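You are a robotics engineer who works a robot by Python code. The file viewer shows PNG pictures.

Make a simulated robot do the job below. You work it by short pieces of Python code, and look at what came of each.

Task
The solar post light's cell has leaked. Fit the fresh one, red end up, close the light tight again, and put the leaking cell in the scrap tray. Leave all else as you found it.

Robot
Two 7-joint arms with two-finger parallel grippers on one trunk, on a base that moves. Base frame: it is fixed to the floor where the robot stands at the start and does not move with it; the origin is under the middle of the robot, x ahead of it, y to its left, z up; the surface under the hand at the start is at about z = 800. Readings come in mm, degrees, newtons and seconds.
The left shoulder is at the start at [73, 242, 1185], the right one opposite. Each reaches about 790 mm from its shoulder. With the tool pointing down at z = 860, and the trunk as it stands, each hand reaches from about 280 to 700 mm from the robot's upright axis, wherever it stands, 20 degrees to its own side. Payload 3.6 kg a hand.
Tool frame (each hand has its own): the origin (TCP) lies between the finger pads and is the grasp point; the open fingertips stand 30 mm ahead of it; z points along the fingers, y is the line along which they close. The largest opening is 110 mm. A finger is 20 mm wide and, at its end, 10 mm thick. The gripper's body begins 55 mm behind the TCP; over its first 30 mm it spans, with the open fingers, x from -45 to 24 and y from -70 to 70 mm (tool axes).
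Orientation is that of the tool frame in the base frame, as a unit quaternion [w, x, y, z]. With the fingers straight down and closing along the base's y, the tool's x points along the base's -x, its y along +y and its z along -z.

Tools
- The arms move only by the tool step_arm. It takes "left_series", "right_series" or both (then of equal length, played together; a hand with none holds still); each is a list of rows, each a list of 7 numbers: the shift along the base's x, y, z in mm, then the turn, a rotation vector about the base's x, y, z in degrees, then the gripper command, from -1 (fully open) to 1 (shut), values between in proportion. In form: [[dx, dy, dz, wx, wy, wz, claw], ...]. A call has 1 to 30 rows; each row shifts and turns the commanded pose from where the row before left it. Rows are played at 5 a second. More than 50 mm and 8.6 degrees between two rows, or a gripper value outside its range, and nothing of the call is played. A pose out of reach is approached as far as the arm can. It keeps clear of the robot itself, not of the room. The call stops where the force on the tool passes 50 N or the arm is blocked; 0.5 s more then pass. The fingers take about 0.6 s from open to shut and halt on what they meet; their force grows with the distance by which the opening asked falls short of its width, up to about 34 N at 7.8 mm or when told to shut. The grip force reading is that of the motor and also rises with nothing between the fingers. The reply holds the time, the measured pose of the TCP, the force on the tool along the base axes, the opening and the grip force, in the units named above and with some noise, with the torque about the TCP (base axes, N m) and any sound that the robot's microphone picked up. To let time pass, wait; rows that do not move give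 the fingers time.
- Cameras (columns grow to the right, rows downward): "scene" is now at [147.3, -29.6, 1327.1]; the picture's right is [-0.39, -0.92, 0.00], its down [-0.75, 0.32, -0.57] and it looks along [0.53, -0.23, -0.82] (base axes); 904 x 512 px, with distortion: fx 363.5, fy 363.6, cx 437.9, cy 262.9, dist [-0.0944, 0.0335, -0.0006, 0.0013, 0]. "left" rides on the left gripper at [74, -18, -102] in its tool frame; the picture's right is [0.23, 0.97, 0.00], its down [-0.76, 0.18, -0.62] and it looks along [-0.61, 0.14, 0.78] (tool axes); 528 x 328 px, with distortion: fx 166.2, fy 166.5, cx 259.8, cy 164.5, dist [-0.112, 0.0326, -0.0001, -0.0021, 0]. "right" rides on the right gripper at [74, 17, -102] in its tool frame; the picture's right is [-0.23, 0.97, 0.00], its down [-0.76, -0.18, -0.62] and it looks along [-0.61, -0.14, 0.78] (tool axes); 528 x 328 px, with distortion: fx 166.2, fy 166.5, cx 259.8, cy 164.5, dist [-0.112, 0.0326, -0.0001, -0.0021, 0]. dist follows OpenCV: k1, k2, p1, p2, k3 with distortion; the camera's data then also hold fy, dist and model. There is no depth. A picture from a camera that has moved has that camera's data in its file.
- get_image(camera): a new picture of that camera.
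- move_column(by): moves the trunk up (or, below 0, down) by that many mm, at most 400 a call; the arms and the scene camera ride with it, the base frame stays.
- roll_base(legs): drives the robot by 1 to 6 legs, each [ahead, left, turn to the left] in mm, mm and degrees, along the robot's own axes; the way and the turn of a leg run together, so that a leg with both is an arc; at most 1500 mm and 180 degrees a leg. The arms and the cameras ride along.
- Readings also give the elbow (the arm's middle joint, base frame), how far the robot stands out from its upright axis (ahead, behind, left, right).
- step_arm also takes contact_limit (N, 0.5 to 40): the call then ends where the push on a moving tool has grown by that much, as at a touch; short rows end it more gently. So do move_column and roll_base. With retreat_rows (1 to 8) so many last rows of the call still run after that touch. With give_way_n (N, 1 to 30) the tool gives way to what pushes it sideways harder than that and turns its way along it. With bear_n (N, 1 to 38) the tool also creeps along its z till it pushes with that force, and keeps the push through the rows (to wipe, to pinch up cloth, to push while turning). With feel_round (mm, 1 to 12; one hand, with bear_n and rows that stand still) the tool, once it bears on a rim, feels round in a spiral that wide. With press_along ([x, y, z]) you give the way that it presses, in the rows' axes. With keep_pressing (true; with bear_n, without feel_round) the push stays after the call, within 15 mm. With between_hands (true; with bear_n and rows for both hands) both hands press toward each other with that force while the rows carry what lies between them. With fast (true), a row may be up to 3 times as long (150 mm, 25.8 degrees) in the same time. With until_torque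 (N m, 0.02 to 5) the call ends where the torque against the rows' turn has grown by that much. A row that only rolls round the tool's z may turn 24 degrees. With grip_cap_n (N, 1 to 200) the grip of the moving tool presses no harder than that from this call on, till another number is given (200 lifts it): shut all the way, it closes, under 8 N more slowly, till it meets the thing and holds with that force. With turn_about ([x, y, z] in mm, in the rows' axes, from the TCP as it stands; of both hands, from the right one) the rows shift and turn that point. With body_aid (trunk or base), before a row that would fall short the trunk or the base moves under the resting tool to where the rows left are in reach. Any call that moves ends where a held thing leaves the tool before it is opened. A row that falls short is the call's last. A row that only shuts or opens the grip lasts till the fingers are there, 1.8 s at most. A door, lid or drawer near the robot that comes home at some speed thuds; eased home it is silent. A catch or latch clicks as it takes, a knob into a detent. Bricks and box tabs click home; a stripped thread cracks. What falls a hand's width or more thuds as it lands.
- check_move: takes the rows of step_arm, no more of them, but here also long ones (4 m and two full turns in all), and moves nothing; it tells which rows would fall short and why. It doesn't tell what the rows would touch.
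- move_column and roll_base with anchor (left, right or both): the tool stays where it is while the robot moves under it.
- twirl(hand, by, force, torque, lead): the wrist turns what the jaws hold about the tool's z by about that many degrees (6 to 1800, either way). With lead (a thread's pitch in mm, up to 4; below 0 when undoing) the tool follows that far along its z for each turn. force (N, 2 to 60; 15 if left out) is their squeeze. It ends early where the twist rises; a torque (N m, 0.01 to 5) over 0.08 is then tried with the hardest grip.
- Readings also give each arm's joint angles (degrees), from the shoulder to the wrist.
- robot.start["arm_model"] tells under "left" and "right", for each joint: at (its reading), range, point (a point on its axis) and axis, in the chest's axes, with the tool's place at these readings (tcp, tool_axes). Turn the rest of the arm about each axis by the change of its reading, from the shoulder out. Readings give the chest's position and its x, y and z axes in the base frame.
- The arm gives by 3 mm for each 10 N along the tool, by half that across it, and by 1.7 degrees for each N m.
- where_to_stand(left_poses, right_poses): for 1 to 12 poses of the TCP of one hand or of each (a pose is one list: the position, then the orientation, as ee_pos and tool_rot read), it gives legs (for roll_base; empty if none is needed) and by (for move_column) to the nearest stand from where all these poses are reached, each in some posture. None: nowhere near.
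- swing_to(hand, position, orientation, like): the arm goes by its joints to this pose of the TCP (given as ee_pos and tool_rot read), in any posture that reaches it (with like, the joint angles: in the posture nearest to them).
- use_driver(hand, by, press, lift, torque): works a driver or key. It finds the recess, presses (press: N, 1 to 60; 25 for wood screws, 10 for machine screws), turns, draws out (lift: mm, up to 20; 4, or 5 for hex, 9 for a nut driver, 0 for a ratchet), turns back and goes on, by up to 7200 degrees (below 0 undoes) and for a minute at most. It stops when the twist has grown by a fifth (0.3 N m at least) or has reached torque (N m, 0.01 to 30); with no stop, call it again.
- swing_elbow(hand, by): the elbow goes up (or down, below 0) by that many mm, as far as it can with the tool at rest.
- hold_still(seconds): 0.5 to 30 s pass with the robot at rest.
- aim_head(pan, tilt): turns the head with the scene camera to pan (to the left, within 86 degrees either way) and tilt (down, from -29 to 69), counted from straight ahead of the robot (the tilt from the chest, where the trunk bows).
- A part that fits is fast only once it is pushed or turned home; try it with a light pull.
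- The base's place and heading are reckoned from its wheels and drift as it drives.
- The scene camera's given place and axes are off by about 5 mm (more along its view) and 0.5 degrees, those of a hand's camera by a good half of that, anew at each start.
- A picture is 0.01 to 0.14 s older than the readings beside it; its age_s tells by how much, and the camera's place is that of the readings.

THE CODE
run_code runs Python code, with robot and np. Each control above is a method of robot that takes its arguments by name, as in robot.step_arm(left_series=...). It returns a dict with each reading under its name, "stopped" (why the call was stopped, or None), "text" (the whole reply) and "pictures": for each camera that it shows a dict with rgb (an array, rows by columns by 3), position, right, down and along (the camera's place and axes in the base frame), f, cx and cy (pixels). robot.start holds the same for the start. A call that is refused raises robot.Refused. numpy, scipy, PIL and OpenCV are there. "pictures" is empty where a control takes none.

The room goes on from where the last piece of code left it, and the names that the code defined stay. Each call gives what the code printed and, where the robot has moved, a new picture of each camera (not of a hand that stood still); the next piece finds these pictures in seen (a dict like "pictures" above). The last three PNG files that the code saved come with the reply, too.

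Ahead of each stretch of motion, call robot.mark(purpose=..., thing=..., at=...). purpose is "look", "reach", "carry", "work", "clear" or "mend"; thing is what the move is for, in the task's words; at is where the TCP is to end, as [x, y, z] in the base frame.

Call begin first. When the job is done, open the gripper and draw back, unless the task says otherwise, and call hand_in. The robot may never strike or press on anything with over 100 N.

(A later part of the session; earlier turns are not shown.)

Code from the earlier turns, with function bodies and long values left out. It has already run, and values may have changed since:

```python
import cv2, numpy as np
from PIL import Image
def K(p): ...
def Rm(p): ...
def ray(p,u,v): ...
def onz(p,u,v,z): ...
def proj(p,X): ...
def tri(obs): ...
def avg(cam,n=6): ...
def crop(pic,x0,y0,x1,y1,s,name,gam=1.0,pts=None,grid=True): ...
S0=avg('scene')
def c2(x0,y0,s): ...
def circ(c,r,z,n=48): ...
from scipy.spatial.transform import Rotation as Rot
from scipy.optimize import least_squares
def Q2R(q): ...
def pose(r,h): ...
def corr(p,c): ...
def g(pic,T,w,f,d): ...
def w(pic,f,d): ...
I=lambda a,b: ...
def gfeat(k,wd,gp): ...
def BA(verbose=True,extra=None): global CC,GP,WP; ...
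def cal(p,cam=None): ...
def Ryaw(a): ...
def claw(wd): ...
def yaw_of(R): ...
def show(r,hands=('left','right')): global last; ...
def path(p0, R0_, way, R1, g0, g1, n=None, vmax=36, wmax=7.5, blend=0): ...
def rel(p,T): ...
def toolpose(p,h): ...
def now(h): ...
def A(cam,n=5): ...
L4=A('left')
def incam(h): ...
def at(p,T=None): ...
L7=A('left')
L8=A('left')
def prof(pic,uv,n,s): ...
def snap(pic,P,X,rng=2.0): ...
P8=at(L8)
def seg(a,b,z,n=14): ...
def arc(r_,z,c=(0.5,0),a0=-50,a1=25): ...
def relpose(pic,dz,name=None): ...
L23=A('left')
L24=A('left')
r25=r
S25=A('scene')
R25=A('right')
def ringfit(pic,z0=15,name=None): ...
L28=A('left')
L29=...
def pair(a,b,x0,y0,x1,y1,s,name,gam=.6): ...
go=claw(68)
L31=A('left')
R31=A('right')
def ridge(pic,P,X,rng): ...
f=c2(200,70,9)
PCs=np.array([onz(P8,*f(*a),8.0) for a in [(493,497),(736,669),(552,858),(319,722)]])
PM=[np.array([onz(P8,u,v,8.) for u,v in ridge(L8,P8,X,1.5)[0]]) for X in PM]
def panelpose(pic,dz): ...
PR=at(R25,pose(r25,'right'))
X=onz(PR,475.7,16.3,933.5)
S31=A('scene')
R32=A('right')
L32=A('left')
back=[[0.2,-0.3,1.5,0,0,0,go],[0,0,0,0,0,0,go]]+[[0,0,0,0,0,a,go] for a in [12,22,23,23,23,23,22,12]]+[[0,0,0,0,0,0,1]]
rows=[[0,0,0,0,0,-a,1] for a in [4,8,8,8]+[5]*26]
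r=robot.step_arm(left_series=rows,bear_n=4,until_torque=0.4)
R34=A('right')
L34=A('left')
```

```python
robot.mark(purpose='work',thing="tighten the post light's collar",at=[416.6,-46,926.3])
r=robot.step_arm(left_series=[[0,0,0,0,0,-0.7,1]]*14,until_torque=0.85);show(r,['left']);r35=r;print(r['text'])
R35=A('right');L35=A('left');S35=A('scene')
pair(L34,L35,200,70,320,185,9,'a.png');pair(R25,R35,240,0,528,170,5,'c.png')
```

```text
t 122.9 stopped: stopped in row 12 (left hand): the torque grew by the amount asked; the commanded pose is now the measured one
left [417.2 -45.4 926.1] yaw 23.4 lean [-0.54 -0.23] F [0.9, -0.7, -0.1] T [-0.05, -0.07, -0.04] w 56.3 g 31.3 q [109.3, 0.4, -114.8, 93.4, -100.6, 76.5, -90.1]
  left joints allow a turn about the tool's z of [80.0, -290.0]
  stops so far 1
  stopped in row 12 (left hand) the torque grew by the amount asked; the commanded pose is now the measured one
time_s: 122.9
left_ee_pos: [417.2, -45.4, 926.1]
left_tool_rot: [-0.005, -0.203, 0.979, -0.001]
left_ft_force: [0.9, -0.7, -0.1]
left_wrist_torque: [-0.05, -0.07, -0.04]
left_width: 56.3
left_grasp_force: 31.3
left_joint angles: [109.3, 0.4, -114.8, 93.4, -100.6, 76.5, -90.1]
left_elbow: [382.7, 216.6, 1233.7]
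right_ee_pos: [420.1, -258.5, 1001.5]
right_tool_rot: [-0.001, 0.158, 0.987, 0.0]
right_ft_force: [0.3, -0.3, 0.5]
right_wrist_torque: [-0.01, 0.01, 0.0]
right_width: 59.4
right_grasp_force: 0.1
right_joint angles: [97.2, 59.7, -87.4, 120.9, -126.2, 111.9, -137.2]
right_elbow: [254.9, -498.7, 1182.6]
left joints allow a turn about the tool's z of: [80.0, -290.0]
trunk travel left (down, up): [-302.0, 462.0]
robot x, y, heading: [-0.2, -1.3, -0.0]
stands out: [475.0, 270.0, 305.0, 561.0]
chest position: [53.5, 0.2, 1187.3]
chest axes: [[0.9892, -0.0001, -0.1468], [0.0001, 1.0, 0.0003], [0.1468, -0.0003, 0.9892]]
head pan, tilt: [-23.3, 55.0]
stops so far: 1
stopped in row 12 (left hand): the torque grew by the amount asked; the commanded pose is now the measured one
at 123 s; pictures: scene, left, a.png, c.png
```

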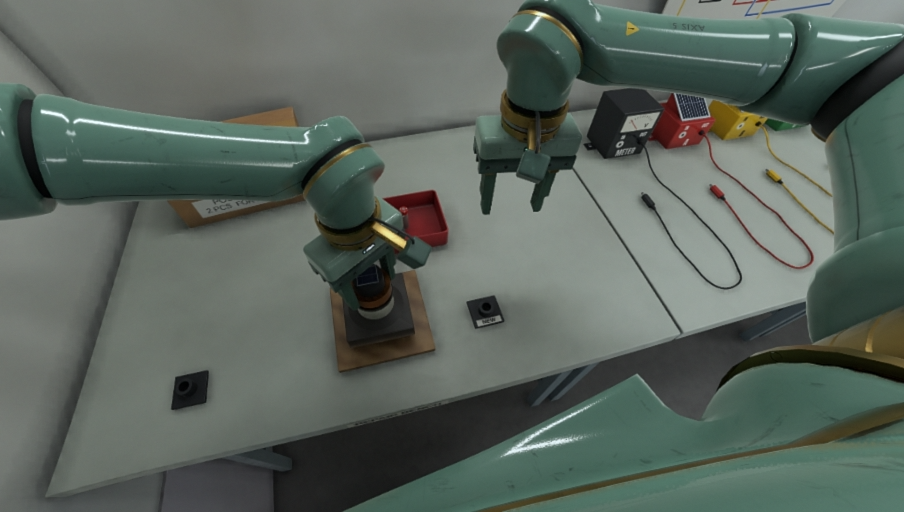

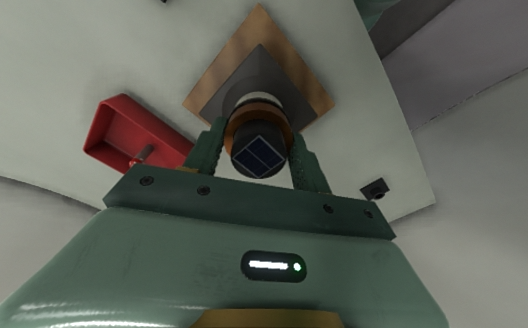

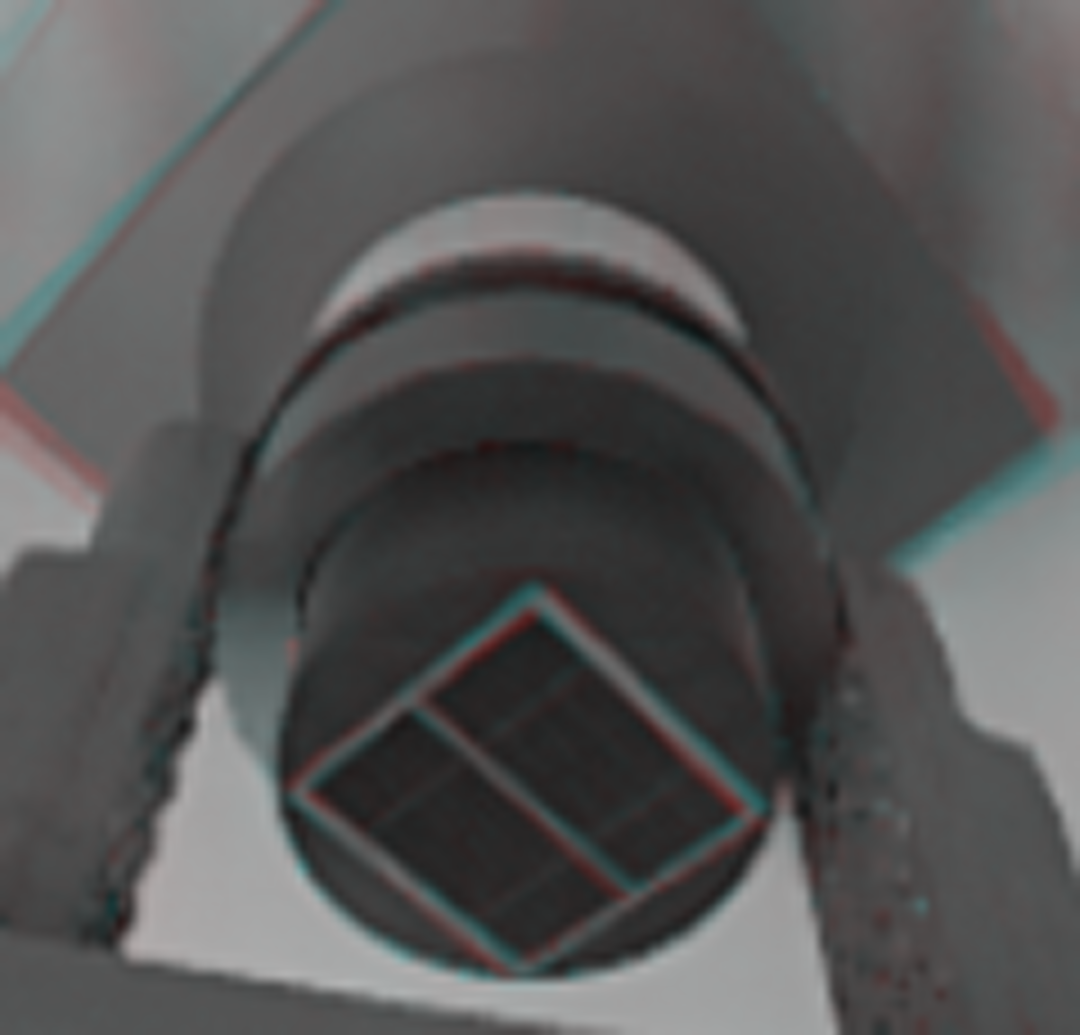

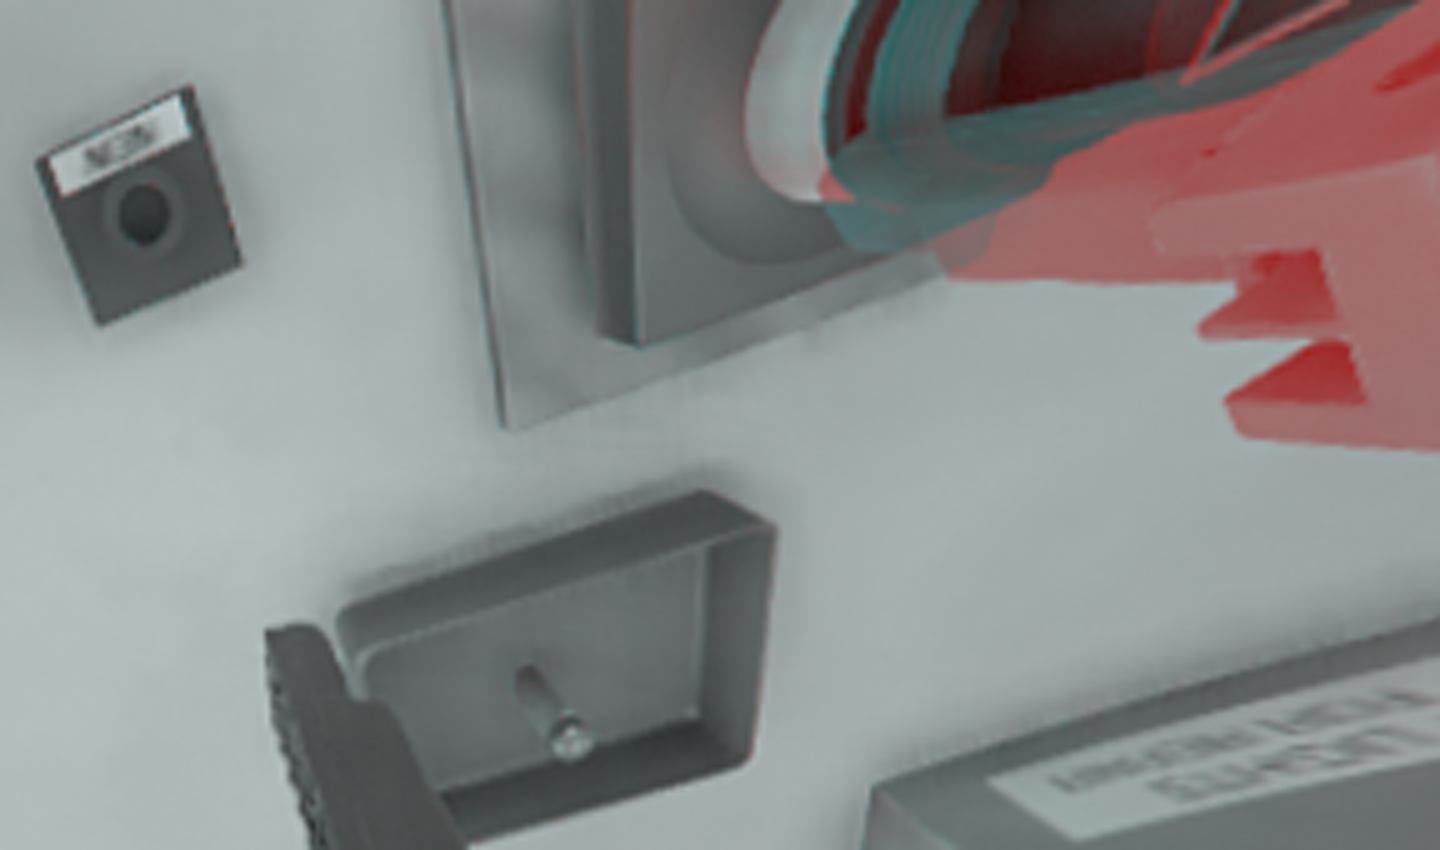

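```python
T=pose(r,'left');tgt=[395,65,1040]
robot.mark(purpose='clear',thing="the post light",at=tgt)
lr=[[0,0,0,0,0,0,claw(80)]]+path(*T,[[T[0][0],T[0][1],1000],tgt],T[1],claw(80),-1,blend=25)
print(robot.check_move(left_series=lr)['text'])
r=robot.step_arm(left_series=lr);show(r);print(r['stands out'])
S36=A('scene');R36=A('right');L36=A('left')
a=np.hstack([S0['rgb'][250:380,325:445],S36['rgb'][250:380,325:445]])
Image.fromarray(cv2.resize(((a/255.)**.7*255).astype(np.uint8),None,fx=6,fy=6,interpolation=cv2.INTER_CUBIC)).save('a.png')
crop(R36,290,0,528,180,5,'b.png',0.6)
pair(S0,S36,0,0,904,512,1.5,'c.png')
```

```text
every row is in reach
t 125.7 stopped: None
left [ 395.4   64.2 1038.4] yaw 23.3 lean [-0.22 -0.63] F [0.1, 0.1, 0.9] T [-0.01, 0.0, -0.01] w 110.3 g 0.2 q [125.0, 23.1, -110.7, 115.5, -95.3, 84.4, -96.3]
right [ 419.9 -258.3 1001.7] yaw -18.2 lean [-0.11  0.02] F [0.0, 0.2, 0.5] T [0.04, 0.02, -0.02] w 59.4 g 0.0 q [97.2, 59.7, -87.4, 120.9, -126.2, 111.9, -137.2]
  left joints allow a turn about the tool's z of [70.0, -270.0]
  stops so far 1
[475.0, 270.0, 405.0, 561.0]
at 126 s; pictures: scene, left, a.png, b.png, c.png
```

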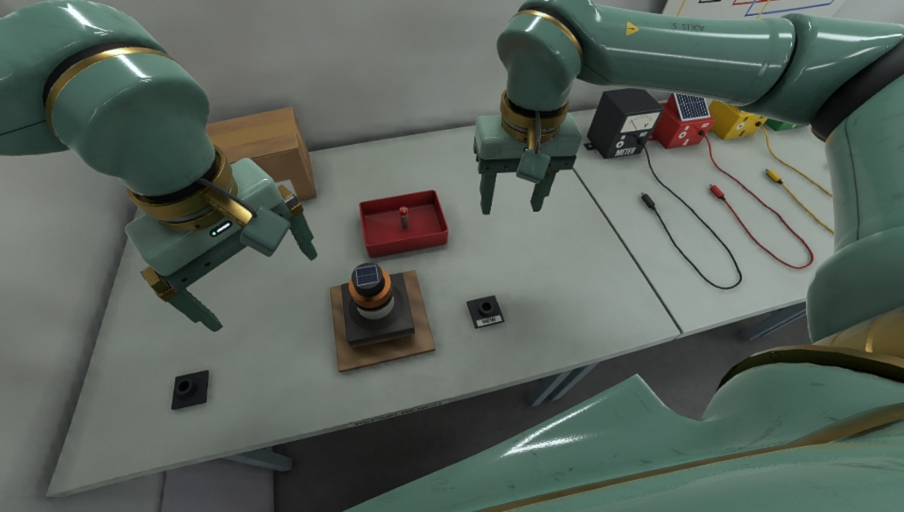

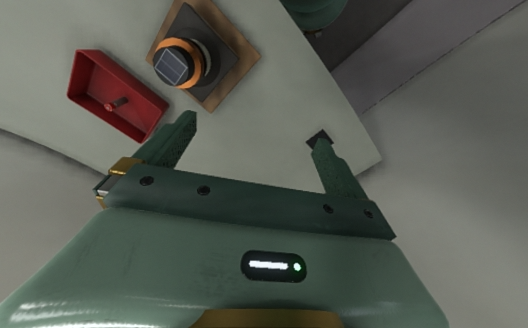

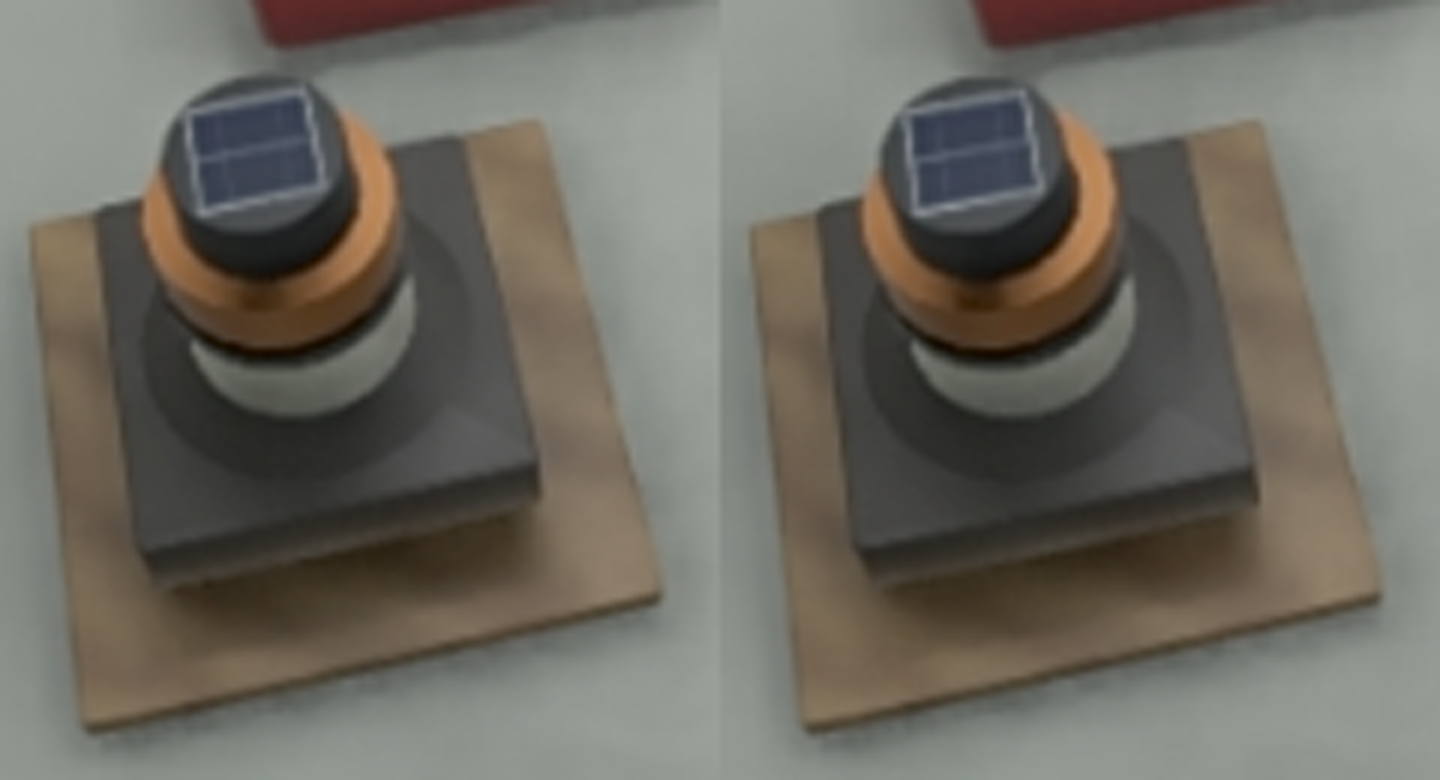

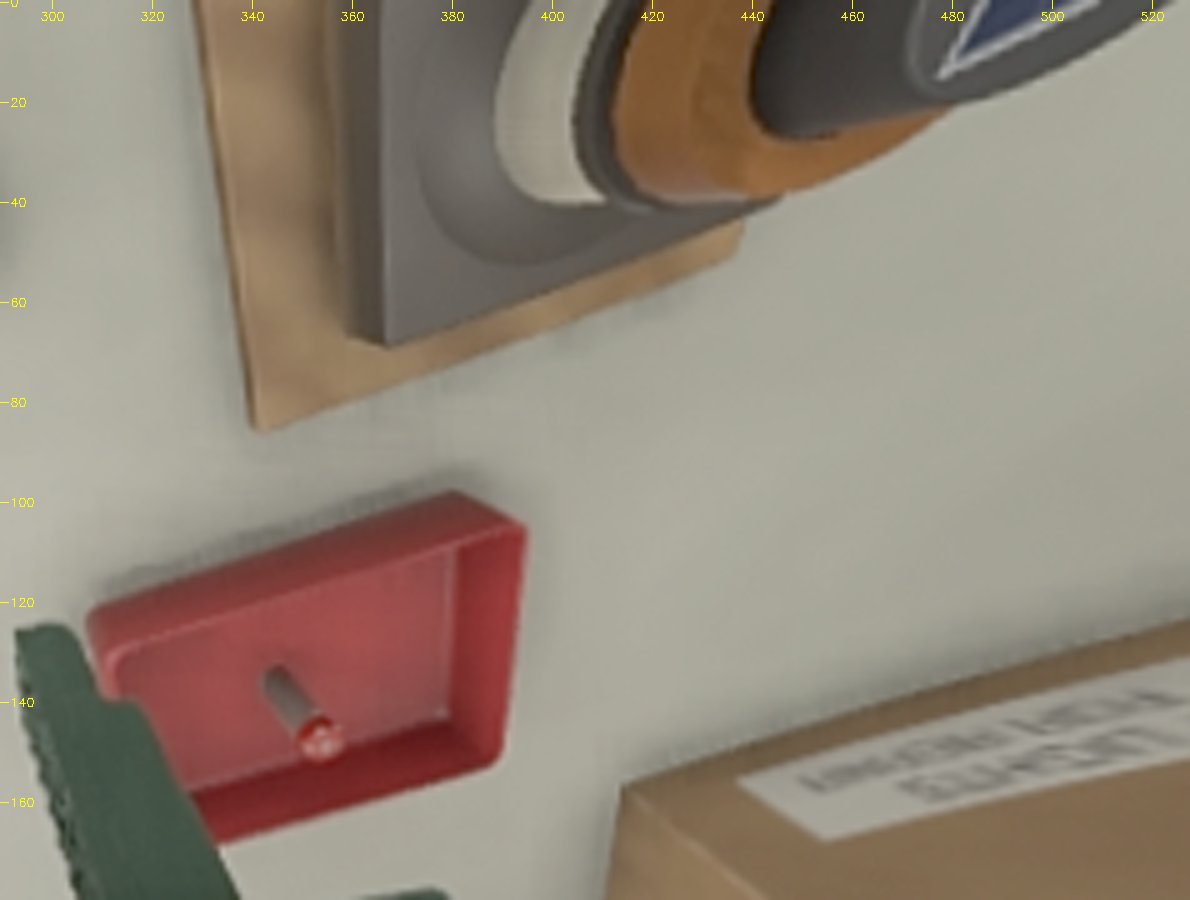

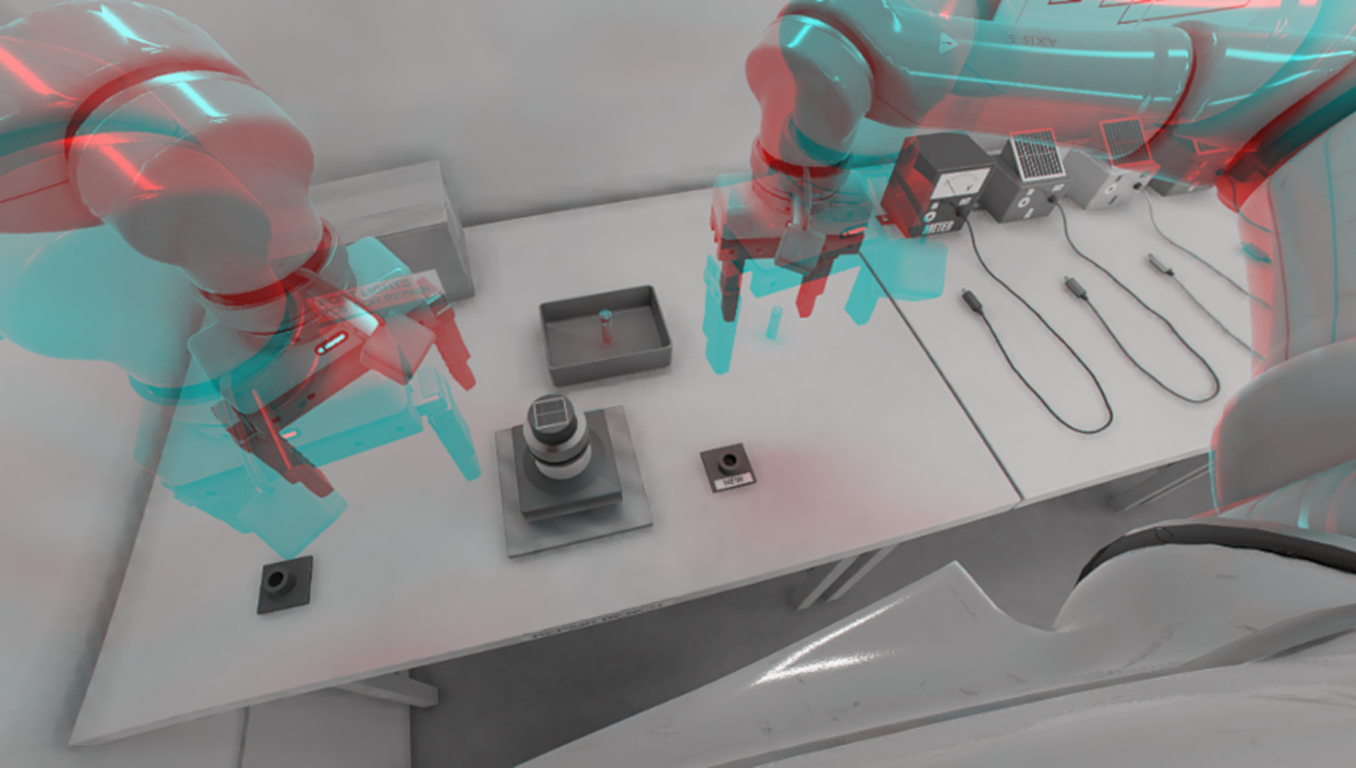

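Request:
hand_in()

```text
Handed in.
```

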